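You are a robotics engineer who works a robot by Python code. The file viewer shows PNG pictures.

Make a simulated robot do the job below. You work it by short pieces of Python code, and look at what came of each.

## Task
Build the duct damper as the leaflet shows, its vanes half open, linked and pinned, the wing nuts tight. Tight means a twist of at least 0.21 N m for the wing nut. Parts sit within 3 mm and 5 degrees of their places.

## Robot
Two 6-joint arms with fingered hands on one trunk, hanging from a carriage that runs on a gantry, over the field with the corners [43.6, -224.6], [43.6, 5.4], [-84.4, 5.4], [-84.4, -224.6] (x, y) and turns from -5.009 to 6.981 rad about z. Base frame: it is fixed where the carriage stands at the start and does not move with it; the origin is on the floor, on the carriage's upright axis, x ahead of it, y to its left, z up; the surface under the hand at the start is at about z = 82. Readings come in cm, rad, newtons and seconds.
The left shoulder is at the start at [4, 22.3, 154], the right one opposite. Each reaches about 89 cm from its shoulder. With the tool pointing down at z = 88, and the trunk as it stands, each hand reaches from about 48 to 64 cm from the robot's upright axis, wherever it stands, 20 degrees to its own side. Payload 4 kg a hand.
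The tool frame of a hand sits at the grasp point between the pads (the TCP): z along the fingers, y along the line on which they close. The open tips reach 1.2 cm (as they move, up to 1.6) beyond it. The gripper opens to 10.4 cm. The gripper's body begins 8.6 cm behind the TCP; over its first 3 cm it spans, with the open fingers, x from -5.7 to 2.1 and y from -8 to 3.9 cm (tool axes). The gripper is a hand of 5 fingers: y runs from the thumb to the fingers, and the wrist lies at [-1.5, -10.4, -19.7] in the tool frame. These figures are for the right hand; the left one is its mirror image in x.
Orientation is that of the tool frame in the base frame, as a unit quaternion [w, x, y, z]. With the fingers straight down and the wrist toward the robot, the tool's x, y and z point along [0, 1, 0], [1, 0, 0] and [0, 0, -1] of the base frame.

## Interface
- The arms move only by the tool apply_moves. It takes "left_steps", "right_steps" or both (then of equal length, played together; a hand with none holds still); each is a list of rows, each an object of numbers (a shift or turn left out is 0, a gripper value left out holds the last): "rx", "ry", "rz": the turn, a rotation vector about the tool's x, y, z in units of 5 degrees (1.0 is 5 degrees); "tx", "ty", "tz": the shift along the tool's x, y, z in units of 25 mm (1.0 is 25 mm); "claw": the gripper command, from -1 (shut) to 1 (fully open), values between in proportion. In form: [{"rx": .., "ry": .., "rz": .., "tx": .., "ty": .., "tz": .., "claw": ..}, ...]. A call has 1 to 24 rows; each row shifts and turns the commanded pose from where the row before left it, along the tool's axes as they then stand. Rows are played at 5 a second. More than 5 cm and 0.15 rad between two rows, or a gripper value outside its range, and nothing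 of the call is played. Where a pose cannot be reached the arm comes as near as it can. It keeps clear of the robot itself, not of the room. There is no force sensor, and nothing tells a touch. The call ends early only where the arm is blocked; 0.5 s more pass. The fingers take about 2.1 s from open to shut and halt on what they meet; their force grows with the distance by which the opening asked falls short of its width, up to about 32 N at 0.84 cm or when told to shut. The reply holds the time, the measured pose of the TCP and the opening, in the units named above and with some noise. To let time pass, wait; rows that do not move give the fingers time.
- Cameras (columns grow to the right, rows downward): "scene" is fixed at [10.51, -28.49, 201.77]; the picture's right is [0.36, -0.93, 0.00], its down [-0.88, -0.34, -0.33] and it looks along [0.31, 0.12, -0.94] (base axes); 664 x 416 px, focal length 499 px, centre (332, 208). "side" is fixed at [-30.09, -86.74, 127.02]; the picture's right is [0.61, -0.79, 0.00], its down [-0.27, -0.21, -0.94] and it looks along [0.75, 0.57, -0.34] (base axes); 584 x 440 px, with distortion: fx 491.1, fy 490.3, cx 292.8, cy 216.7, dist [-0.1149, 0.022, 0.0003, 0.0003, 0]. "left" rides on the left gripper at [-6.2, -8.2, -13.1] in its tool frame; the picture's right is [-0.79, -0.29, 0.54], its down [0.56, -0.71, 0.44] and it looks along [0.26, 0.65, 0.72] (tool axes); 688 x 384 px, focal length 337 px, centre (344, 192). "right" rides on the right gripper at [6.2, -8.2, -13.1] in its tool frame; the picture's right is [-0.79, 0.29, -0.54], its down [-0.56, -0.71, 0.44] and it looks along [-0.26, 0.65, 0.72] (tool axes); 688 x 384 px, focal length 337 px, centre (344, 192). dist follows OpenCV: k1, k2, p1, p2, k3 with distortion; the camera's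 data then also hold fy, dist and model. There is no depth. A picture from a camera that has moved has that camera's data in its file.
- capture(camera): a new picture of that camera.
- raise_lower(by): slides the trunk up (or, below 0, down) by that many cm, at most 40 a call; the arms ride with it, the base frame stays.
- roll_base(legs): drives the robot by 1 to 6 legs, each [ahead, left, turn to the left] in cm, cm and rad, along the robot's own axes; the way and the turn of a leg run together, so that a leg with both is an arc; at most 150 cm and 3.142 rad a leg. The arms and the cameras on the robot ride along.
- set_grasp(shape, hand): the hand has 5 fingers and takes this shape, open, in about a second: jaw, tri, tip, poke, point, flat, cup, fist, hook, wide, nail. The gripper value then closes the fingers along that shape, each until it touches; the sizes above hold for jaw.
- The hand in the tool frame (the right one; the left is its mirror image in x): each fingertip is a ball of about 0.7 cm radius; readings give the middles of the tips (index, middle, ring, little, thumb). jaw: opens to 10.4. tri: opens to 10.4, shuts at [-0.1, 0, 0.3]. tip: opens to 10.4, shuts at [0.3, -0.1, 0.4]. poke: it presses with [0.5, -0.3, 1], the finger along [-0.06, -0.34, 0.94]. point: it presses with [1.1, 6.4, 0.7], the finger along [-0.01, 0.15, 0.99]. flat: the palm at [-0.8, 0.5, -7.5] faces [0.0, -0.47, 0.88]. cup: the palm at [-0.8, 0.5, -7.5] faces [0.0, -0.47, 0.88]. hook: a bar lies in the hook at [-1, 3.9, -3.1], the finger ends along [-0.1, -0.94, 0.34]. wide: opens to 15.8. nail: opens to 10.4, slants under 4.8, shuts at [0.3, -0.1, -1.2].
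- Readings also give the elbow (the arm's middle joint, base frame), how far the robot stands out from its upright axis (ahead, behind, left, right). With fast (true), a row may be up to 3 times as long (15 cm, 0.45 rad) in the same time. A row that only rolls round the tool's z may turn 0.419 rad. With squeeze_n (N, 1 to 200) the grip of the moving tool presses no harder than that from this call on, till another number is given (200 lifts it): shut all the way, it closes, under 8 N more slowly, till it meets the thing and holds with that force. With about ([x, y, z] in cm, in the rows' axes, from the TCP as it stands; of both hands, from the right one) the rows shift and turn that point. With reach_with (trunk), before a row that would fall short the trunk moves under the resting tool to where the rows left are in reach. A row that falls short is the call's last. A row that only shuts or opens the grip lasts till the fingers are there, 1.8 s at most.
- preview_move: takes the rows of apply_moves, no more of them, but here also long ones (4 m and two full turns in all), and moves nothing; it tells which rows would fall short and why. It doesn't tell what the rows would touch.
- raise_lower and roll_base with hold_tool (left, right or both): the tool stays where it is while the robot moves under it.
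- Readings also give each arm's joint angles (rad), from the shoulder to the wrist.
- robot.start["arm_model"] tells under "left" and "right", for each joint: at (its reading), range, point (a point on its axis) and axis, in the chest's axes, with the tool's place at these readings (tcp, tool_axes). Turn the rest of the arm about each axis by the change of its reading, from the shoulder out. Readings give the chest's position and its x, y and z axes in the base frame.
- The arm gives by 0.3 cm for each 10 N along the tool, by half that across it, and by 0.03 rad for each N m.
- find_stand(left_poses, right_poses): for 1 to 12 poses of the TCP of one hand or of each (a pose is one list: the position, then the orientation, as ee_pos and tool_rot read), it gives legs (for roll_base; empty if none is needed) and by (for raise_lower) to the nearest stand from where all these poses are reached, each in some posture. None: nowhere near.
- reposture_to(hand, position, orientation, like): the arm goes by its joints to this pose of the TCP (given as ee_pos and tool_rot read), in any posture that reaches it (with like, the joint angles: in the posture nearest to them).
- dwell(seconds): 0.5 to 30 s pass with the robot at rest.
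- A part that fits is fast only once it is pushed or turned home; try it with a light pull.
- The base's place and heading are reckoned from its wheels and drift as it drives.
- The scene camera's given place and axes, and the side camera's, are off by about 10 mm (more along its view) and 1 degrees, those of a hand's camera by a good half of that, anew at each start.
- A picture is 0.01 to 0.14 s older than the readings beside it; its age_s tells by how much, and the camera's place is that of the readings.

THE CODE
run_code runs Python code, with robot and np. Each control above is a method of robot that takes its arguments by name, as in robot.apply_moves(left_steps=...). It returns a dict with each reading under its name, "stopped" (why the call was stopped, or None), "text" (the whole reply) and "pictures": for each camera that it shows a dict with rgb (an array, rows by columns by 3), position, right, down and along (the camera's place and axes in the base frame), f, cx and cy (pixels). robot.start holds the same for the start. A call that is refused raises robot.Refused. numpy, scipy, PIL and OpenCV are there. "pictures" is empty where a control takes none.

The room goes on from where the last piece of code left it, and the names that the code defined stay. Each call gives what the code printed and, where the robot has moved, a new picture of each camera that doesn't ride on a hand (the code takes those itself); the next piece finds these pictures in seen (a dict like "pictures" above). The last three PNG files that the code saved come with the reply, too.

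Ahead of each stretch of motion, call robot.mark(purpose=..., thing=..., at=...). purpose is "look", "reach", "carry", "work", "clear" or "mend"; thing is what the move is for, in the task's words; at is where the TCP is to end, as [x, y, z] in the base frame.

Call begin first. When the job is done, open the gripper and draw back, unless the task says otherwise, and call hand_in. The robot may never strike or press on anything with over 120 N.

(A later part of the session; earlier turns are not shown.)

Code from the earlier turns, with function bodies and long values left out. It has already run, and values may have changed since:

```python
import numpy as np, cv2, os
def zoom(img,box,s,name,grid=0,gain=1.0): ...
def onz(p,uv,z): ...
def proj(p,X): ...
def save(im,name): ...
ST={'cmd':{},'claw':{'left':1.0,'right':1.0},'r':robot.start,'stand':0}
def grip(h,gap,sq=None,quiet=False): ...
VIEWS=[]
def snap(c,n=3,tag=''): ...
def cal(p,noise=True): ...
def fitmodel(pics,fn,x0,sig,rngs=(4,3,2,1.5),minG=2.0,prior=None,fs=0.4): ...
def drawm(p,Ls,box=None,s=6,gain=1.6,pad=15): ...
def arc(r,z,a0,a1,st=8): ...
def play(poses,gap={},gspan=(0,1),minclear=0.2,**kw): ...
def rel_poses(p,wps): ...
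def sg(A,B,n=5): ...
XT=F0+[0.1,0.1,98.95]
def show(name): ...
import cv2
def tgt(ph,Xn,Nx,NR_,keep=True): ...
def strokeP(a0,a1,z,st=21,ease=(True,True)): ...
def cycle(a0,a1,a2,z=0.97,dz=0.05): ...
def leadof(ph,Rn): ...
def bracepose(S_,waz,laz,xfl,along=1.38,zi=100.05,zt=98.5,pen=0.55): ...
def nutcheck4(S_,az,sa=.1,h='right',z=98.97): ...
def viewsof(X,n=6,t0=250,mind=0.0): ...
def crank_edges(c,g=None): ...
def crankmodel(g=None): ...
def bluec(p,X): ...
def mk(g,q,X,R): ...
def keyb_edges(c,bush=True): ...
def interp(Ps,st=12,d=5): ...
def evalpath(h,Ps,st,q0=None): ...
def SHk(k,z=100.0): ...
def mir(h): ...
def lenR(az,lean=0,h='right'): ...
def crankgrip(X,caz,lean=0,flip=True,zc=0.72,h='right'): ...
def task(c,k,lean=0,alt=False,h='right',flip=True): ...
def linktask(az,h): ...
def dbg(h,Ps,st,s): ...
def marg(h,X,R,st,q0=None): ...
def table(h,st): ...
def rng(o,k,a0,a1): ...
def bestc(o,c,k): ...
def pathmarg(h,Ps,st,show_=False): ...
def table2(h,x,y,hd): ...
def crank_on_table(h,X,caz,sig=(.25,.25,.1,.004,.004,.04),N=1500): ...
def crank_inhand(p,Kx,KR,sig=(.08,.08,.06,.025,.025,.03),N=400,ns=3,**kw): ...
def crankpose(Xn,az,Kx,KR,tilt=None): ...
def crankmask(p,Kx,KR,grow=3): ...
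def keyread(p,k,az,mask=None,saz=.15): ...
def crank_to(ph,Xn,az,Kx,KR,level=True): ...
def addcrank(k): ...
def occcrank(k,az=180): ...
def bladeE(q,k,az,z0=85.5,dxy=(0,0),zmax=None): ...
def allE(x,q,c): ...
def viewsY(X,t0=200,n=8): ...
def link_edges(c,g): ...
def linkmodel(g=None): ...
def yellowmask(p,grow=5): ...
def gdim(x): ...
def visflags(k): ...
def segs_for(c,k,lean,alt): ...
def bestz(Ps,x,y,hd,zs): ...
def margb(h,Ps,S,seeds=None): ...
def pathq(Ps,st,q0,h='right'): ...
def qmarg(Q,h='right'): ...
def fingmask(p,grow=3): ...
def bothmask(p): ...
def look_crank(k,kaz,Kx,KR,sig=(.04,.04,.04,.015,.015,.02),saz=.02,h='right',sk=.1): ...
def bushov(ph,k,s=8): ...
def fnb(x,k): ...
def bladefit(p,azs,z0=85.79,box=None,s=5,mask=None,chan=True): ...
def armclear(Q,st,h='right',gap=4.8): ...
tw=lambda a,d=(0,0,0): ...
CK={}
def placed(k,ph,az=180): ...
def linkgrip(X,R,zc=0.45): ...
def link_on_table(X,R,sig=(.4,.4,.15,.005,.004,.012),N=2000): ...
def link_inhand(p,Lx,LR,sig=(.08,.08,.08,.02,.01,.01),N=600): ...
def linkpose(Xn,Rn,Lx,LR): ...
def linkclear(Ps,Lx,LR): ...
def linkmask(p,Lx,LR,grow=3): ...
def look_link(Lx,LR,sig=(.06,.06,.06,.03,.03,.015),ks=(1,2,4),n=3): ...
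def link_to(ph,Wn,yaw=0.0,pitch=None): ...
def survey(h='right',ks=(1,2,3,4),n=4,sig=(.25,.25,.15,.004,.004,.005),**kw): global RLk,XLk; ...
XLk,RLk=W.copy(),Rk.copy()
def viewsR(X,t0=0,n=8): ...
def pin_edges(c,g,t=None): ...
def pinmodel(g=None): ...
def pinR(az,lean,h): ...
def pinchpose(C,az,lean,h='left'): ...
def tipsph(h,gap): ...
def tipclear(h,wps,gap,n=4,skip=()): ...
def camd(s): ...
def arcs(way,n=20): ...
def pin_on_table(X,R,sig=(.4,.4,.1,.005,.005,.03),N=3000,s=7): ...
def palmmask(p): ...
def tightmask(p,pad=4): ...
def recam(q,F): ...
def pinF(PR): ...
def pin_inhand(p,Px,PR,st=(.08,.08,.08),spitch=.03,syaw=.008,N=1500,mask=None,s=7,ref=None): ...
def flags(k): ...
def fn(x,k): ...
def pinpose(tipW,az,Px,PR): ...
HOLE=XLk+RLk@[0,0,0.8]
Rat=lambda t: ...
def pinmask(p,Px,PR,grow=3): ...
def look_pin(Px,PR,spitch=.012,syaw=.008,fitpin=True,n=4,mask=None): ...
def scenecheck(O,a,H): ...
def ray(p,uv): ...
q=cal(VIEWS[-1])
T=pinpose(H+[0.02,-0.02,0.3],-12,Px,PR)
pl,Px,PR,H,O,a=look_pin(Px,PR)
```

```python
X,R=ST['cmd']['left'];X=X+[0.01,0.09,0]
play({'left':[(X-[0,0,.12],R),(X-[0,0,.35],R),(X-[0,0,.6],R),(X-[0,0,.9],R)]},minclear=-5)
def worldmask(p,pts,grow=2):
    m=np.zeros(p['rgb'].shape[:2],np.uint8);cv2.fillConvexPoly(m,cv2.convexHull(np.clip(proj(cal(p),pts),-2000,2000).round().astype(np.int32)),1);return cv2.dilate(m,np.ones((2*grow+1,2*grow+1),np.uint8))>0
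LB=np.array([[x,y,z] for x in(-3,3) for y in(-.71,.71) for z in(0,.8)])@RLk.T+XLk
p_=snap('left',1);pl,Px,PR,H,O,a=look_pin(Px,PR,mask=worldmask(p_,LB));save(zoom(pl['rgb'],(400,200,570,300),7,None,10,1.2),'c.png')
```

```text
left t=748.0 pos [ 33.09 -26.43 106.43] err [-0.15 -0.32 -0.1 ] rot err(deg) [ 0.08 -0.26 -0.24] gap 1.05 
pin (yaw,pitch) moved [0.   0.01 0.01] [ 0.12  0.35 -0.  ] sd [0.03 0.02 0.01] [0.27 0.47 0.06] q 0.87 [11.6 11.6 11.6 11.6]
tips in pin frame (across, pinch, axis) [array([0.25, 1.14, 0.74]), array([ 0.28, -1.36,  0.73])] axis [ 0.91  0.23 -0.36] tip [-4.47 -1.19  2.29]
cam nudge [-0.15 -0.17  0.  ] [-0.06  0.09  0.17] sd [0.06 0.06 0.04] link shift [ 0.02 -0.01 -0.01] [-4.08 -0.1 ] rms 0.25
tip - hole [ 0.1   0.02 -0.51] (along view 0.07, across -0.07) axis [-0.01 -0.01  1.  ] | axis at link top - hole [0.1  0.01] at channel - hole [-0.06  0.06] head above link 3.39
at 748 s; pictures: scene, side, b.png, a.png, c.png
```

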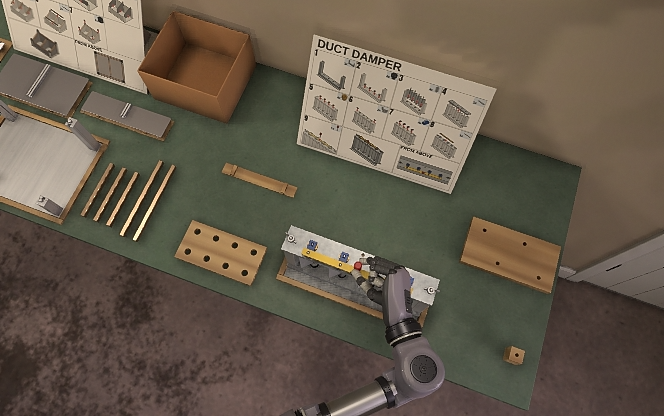

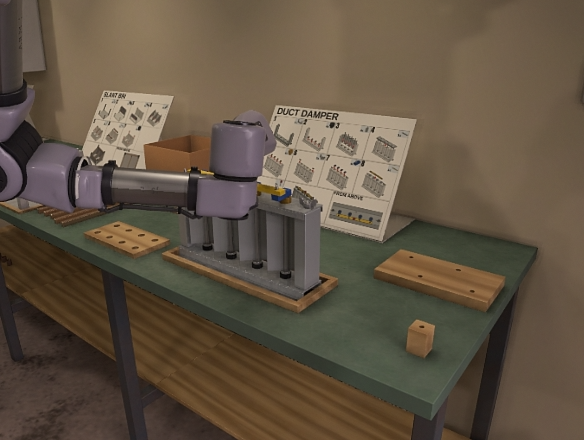

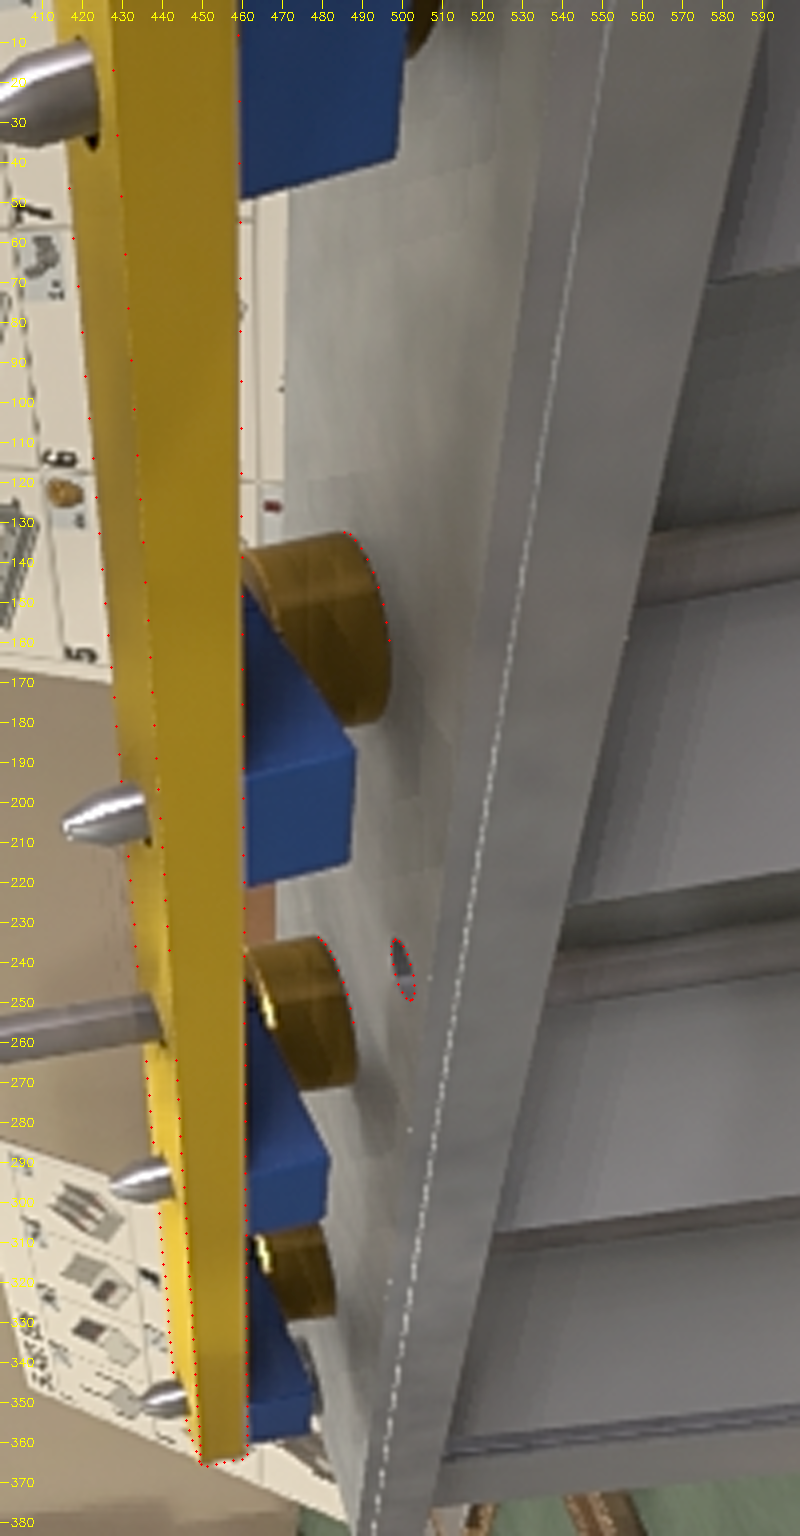

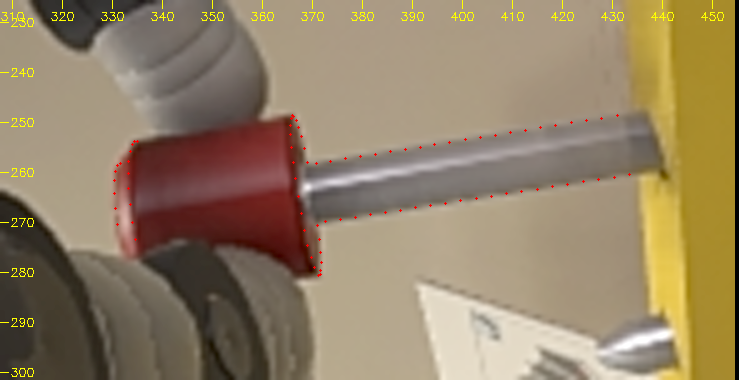

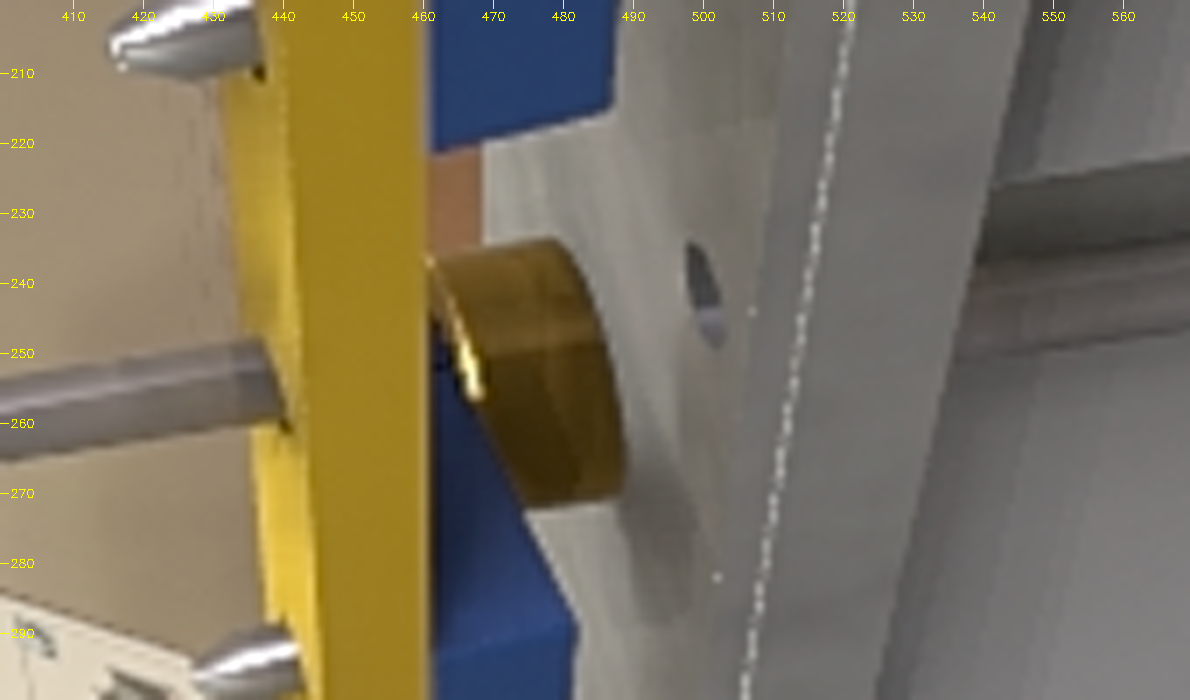

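```python
X,R=ST['cmd']['left']
play({'left':[(X+[0,-0.01,-.5],R),(X+[0.01,-0.02,-1.1],R),(X+[0.02,-0.03,-1.7],R),(X+[0.03,-0.03,-2.1],R)]},minclear=-5)
p_=snap('left',1);pl,Px,PR,H,O,a=look_pin(Px,PR,mask=worldmask(p_,LB));save(zoom(pl['rgb'],(330,200,500,300),7,None,10,1.2),'c.png')
```

```text
left t=749.2 pos [ 33.24 -26.37 104.41] err [-0.03 -0.23 -0.02] rot err(deg) [ 0.08 -0.26 -0.24] gap 1.05 
pin (yaw,pitch) moved [ 0.02 -0.01 -0.01] [-0.01  0.1  -0.  ] sd [0.03 0.02 0.01] [0.26 0.44 0.06] q 0.75 [11.6 11.6 11.5 11.5]
tips in pin frame (across, pinch, axis) [array([0.23, 1.15, 0.75]), array([ 0.26, -1.35,  0.73])] axis [ 0.91  0.23 -0.36] tip [-4.48 -1.2   2.28]
cam nudge [-0.05 -0.13  0.03] [-0.02  0.08  0.13] sd [0.08 0.08 0.04] link shift [-0.01 -0.01 -0.05] [-1.56 -0.12] rms 0.29
tip - hole [-0.04 -0.08 -2.55] (along view -0.08, across -0.02) axis [-0.01 -0.01  1.  ] | axis at link top - hole [-0.06 -0.1 ] at channel - hole [-0.2  -0.04] head above link 1.35
at 749 s; pictures: scene, side, b.png, a.png, c.png
```

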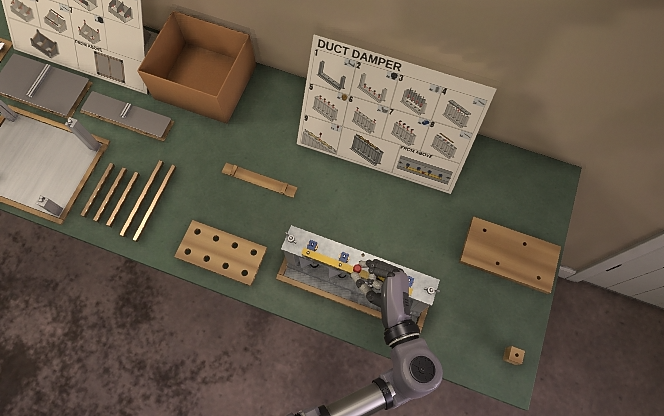

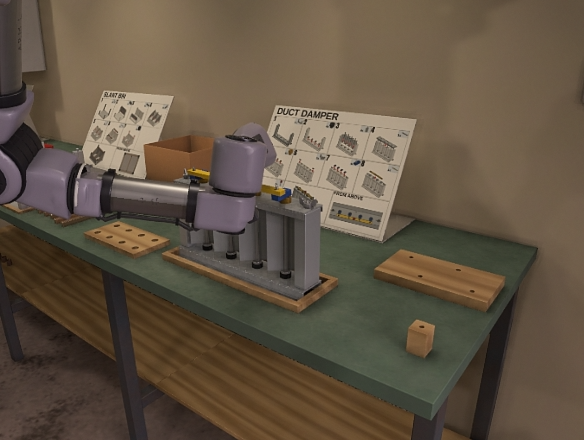

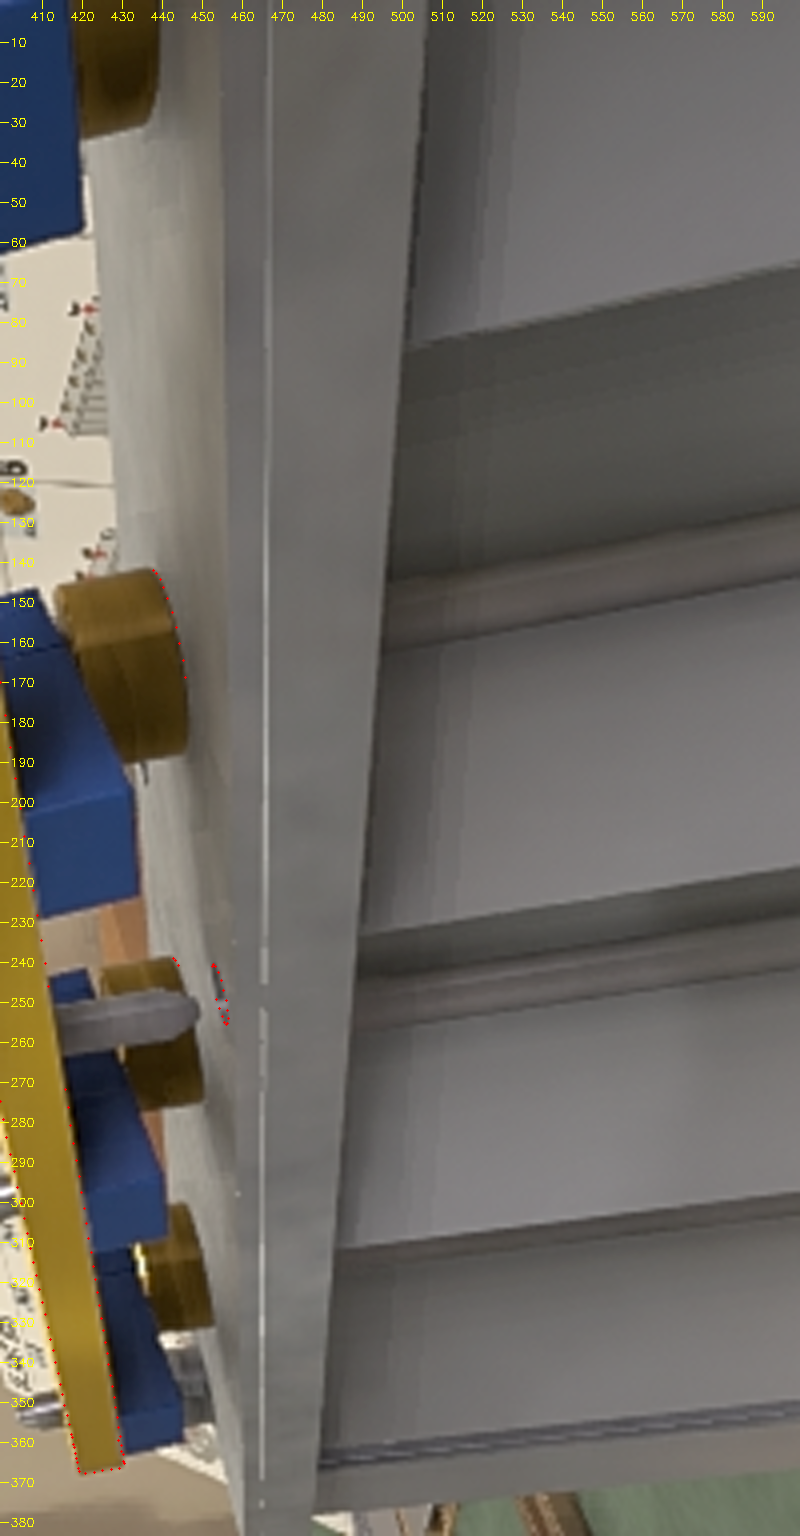

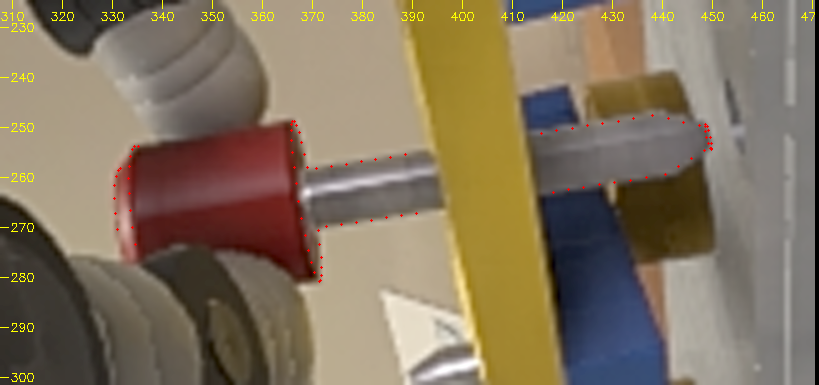

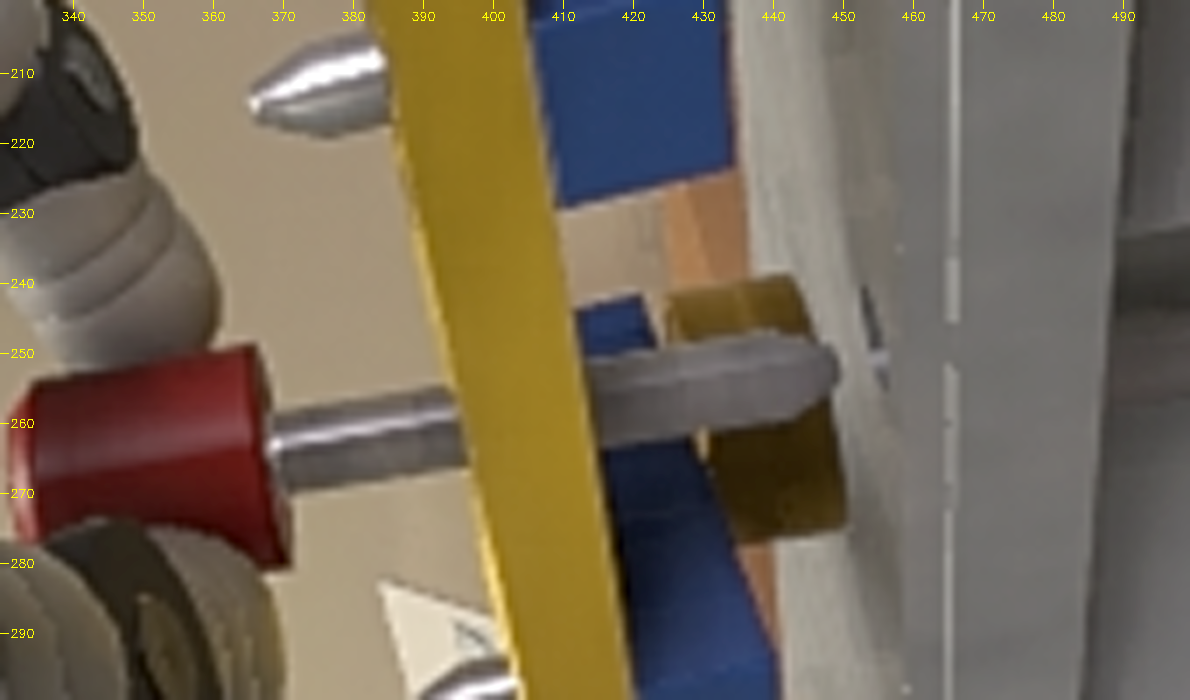

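```python
import inspect
print(ST['cmd']['left'][0]); print(ST['cmd']['left'][1])
print(Px,PR,H,O,a,HOLE,XLk)
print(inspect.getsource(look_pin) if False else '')
p_=snap('left',1)
pl,Px,PR,H,O,a=look_pin(Px,PR,mask=worldmask(p_,LB))
save(zoom(p_['rgb'],(300,150,520,320),5,None,10,1.0),'z1.png')
print(H,O,a)
```

```text
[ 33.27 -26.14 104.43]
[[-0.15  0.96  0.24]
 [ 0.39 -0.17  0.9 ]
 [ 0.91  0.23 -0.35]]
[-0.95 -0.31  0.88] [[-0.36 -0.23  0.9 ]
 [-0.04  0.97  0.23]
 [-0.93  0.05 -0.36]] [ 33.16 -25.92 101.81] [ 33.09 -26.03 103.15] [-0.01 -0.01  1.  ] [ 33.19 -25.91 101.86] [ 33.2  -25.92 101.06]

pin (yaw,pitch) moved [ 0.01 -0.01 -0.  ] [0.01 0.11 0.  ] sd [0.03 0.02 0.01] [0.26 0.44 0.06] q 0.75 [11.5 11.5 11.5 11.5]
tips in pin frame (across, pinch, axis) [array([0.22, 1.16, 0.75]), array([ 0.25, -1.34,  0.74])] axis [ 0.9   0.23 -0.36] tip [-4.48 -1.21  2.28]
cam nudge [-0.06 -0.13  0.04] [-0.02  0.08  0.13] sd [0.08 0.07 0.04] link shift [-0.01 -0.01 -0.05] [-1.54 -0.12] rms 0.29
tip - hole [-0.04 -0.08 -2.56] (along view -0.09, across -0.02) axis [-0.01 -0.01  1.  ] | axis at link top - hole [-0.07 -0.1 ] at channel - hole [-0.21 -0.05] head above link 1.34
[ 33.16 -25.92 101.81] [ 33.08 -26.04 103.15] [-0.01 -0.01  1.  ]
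at 749 s; pictures: b.png, a.png, z1.png
```

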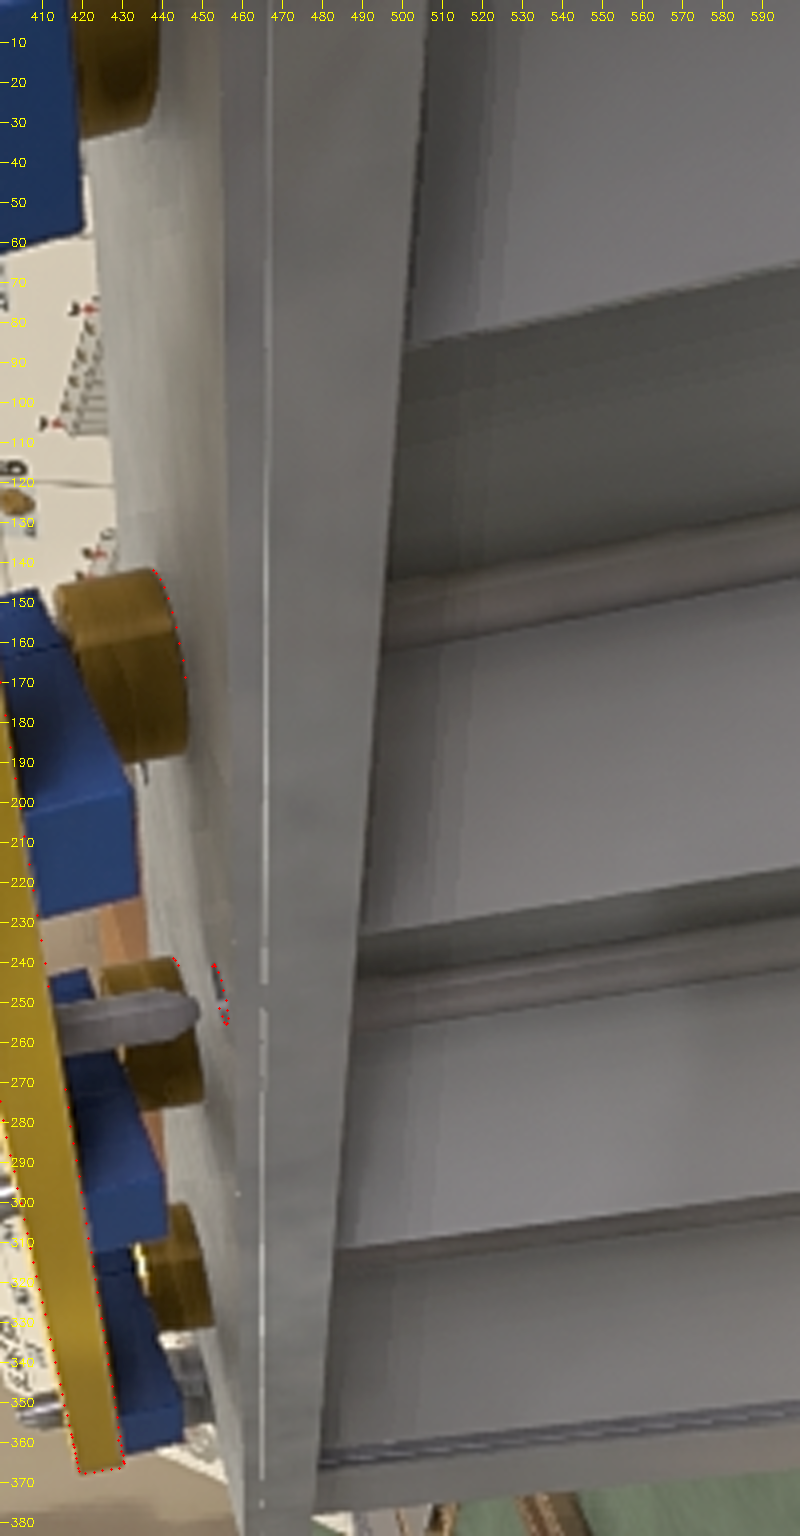

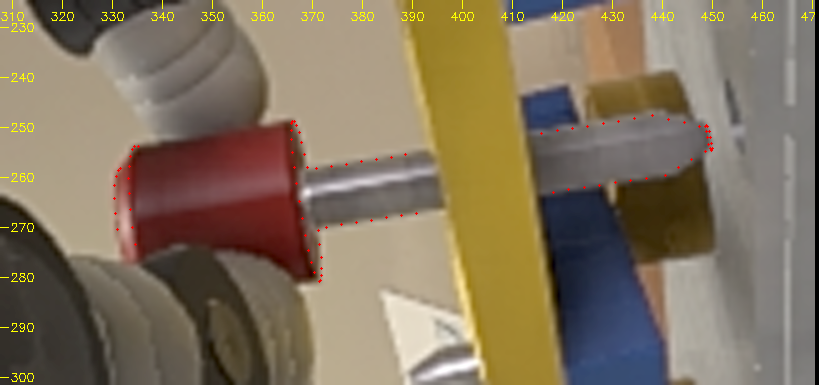

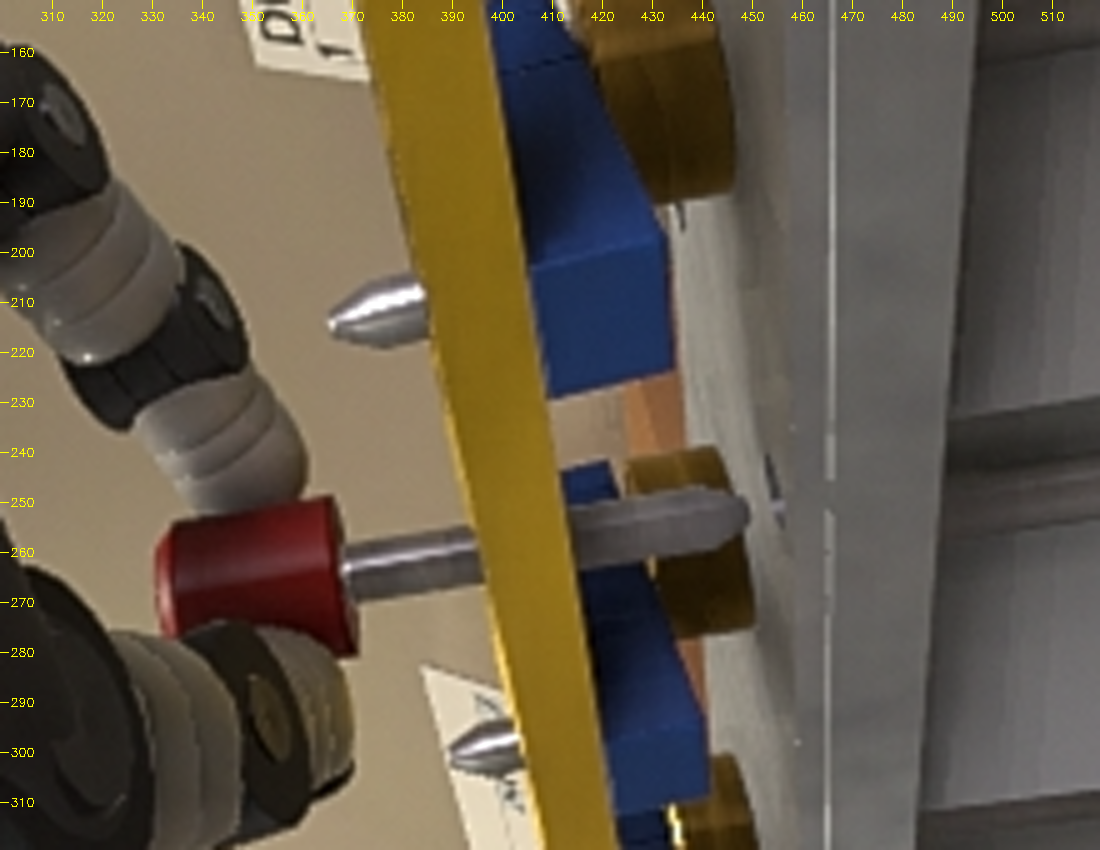

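```python
X,R=ST['cmd']['left']
robot.mark(purpose='work',thing='red pin',at=[float(v) for v in X+np.array([0.19,0.04,-1.3])])
r=play({'left':[(X+np.array([0.19,0.04,-0.15]),R),(X+np.array([0.2,0.04,-0.4]),R),(X+np.array([0.2,0.04,-0.68]),R)]},minclear=-5)
p_=snap('left',1)
pl,Px,PR,H,O,a=look_pin(Px,PR,mask=worldmask(p_,LB))
save(zoom(p_['rgb'],(300,150,520,320),5,None,10,1.0),'z1.png')
print(H,O,a)
```

```text
left t=750.7 pos [ 33.35 -26.27 103.64] err [-0.12 -0.17 -0.11] rot err(deg) [ 0.08 -0.26 -0.24] gap 1.05 
pin (yaw,pitch) moved [-0.   -0.03  0.01] [-0.24 -0.04 -0.  ] sd [0.03 0.02 0.01] [0.27 0.44 0.06] q 0.57 [9.7 9.7 9.7 9.7]
tips in pin frame (across, pinch, axis) [array([0.22, 1.19, 0.75]), array([ 0.22, -1.36,  0.8 ])] axis [ 0.9   0.23 -0.36] tip [-4.46 -1.26  2.27]
cam nudge [-0.08 -0.28 -0.04] [0.03 0.13 0.03] sd [0.08 0.09 0.04] link shift [ 0.03 -0.01 -0.05] [-1.06 -0.09] rms 0.26
tip - hole [ 0.08  0.01 -3.3 ] (along view 0.06, across -0.05) axis [-0.   -0.01  1.  ] | axis at link top - hole [ 0.07 -0.01] at channel - hole [-0.05  0.04] head above link 0.60
[ 33.2  -25.93 101.81] [ 33.26 -25.95 102.41] [-0.   -0.01  1.  ]
at 751 s; pictures: scene, side, b.png, a.png, z1.png
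```

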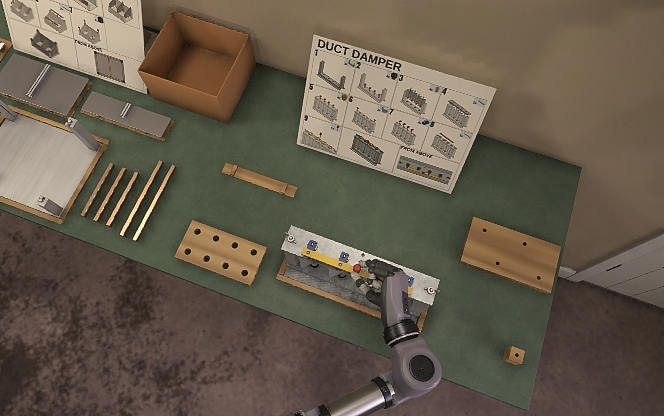

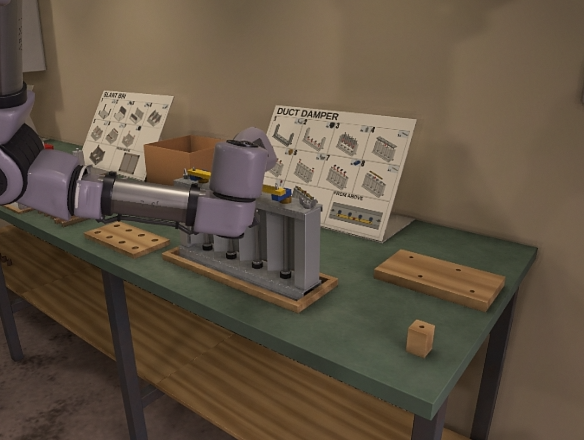

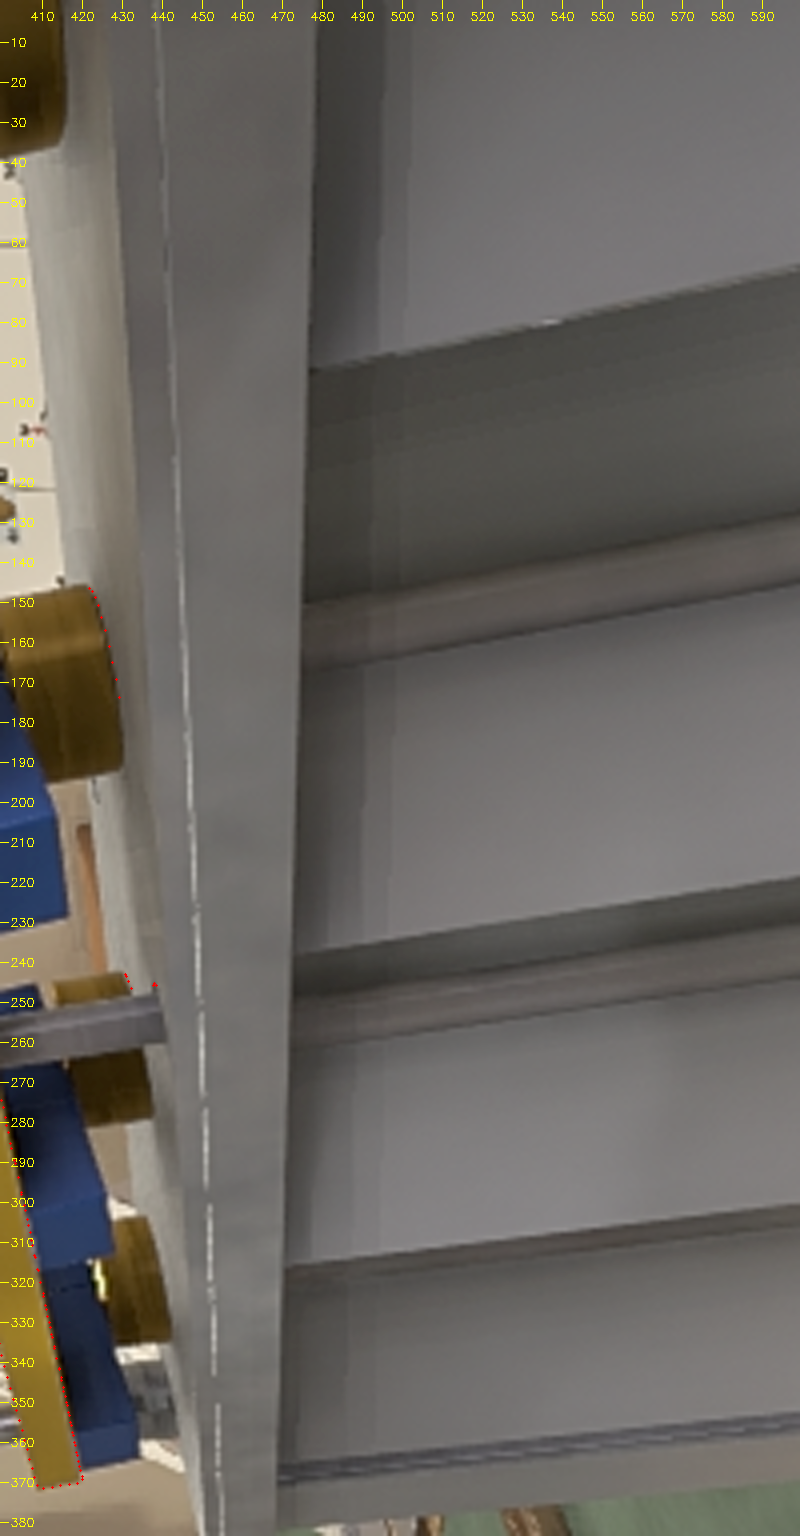

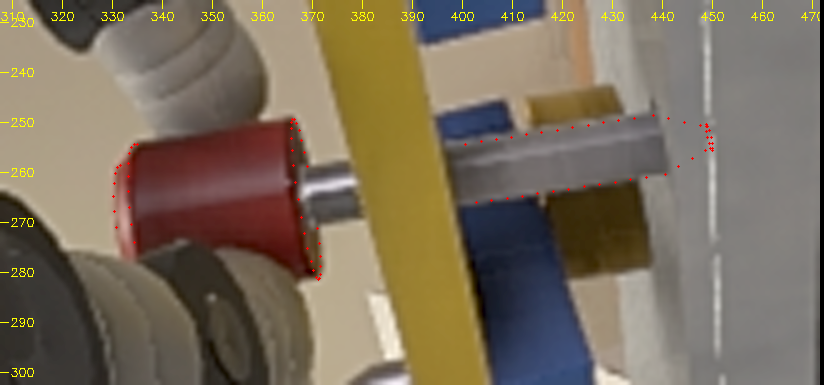

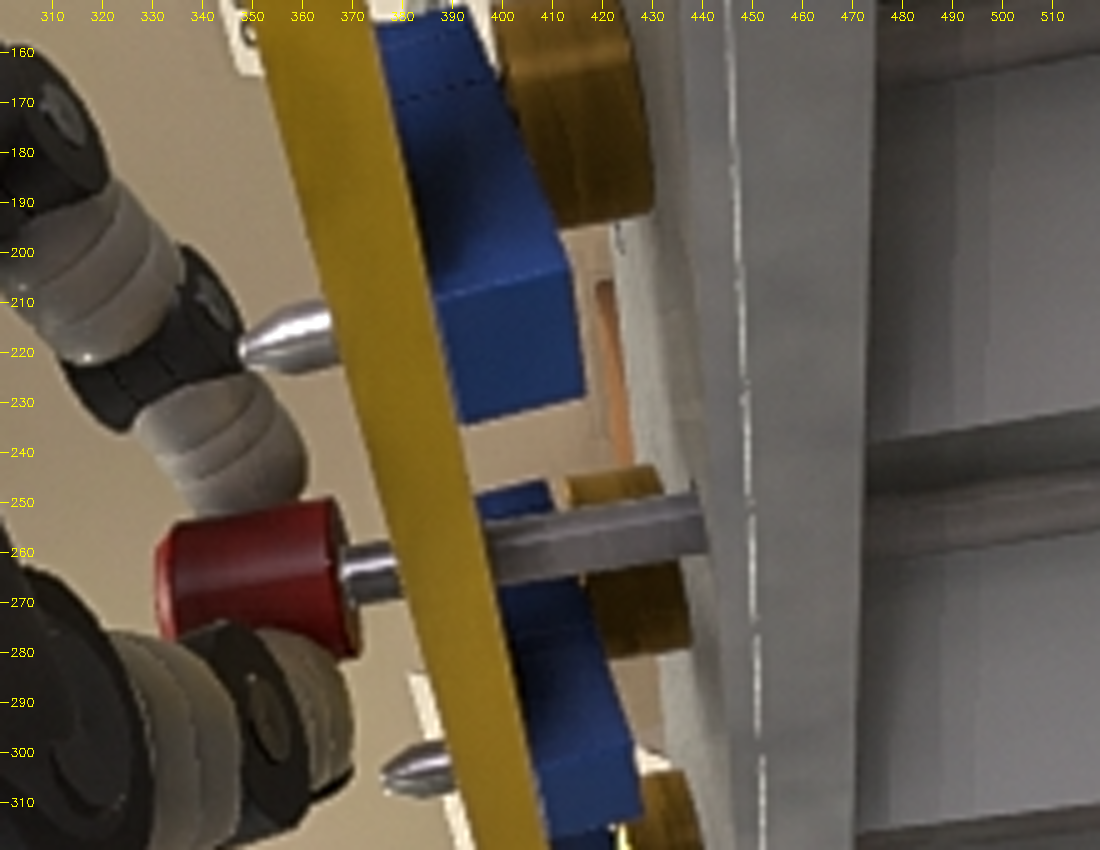

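```python
X,R=ST['cmd']['left']
r=play({'left':[(X+np.array([0.02,0.0,-0.3]),R),(X+np.array([0.02,0.0,-0.55]),R)]},minclear=-5)
p_=snap('left',1)
pl,Px,PR,H,O,a=look_pin(Px,PR,mask=worldmask(p_,LB))
save(zoom(p_['rgb'],(280,150,500,320),5,None,10,1.0),'z1.png')
print(H,O,a)
```

```text
left clearance 0.92 row 1 sphere 8 link
left t=751.5 pos [ 33.35 -26.37 103.21] err [-0.14 -0.27  0.01] rot err(deg) [ 0.08 -0.26 -0.24] gap 1.05 
pin (yaw,pitch) moved [ 0.01 -0.    0.  ] [ 0.12 -0.32 -0.  ] sd [0.04 0.02 0.01] [0.33 0.57 0.06] q 0.45 [7.5 7.5 7.4 7.4]
tips in pin frame (across, pinch, axis) [array([0.21, 1.2 , 0.74]), array([ 0.21, -1.36,  0.8 ])] axis [ 0.91  0.23 -0.35] tip [-4.47 -1.25  2.24]
cam nudge [-0.08 -0.04  0.05] [0.04 0.08 0.08] sd [0.09 0.12 0.04] link shift [ 0.02 -0.01 -0.02] [-3.89 -0.04] rms 0.27
tip - hole [ 0.08 -0.02 -3.81] (along view 0.03, across -0.07) axis [-0.01 -0.    1.  ] | axis at link top - hole [ 0.06 -0.03] at channel - hole [-0.11  0.01] head above link 0.09
[ 33.15 -25.93 101.84] [ 33.2  -25.96 101.93] [-0.01 -0.    1.  ]
at 752 s; pictures: scene, side, b.png, a.png, z1.png
```

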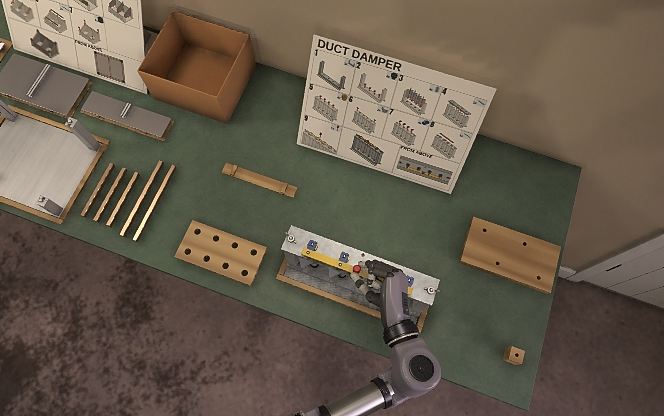

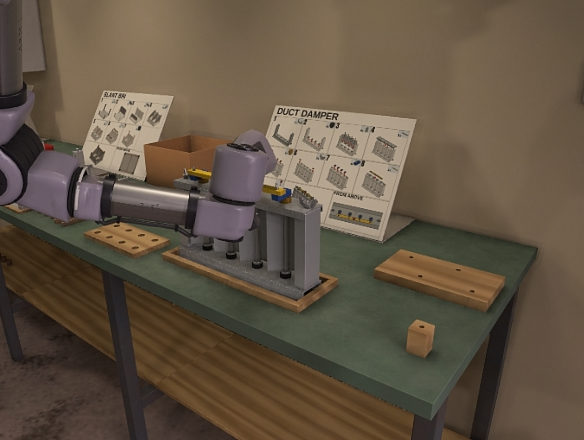

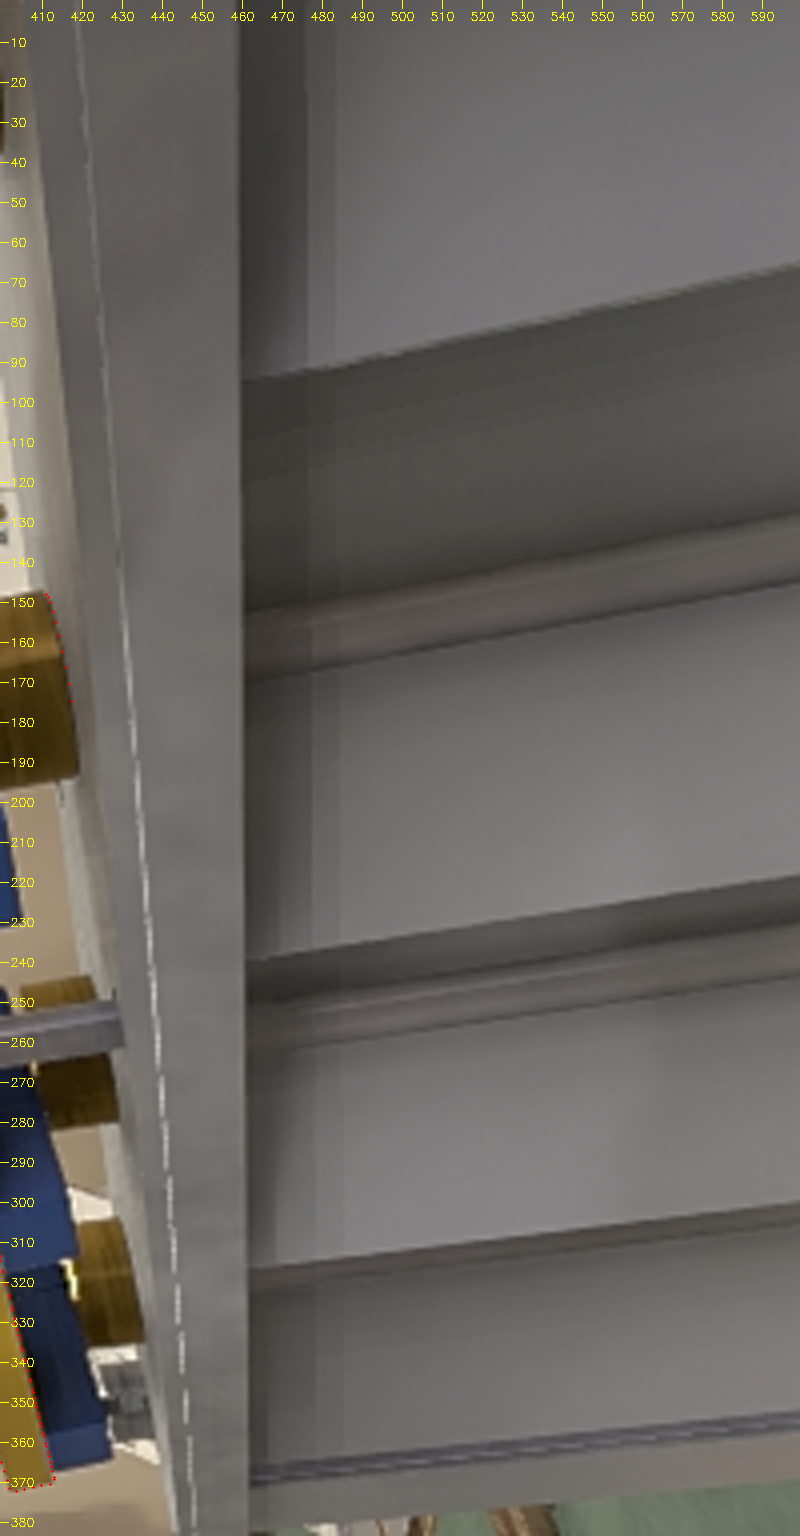

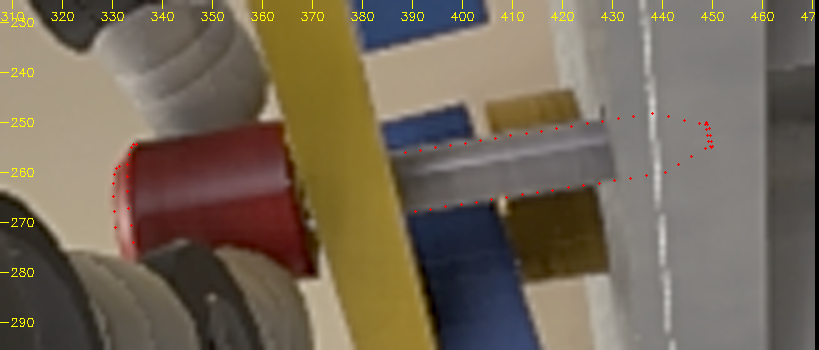

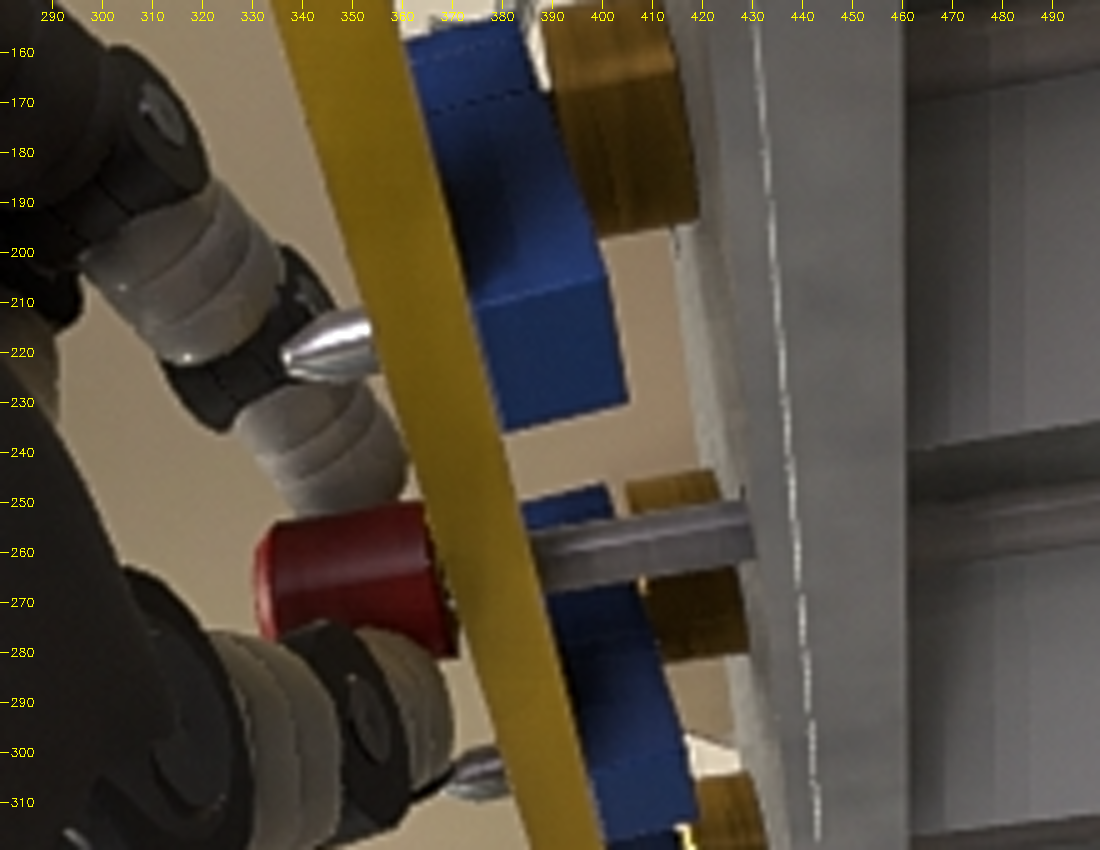

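```python
X,R=ST['cmd']['left']
for g in (2.6,3.0,3.4):
    print(g,tipclear('left',[(X,R)],g), tipclear('left',[(X+np.array([0,0,1.5]),R)],g))
robot.mark(purpose='clear',thing='red pin',at=[float(v) for v in X+np.array([0,0,5])])
grip('left',3.0,8)
p_=snap('left',1)
save(zoom(p_['rgb'],(280,150,500,320),5,None,10,1.0),'z1.png')
```

```text
2.6 [(8, 0.3, 'link'), (0, 1.09, 'link'), (9, 1.35, 'link'), (1, 1.58, 'S3')] [(8, 1.57, 'link'), (0, 2.13, 'link'), (9, 2.35, 'link'), (1, 2.59, 'P3')]
3.0 [(8, 0.43, 'link'), (0, 1.28, 'link'), (9, 1.48, 'link'), (1, 1.63, 'S3')] [(8, 1.6, 'link'), (0, 2.28, 'link'), (9, 2.43, 'link'), (1, 2.72, 'P3')]
3.4 [(8, 0.57, 'link'), (0, 1.48, 'link'), (9, 1.62, 'link'), (1, 1.68, 'K3')] [(8, 1.65, 'link'), (0, 2.44, 'link'), (9, 2.51, 'link'), (1, 2.84, 'P3')]
left t=753.2 pos [ 33.36 -26.36 103.21] err [-0.13 -0.26  0.01] rot err(deg) [ 0.08 -0.26 -0.24] gap 3.23 
tips [[-0.71, 2.01, 0.43], [0.99, -0.36, -4.78], [2.65, -0.6, -5.58], [4.26, -0.86, -6.25], [0.0, -2.32, 0.31]]
at 753 s; pictures: scene, side, z1.png
```

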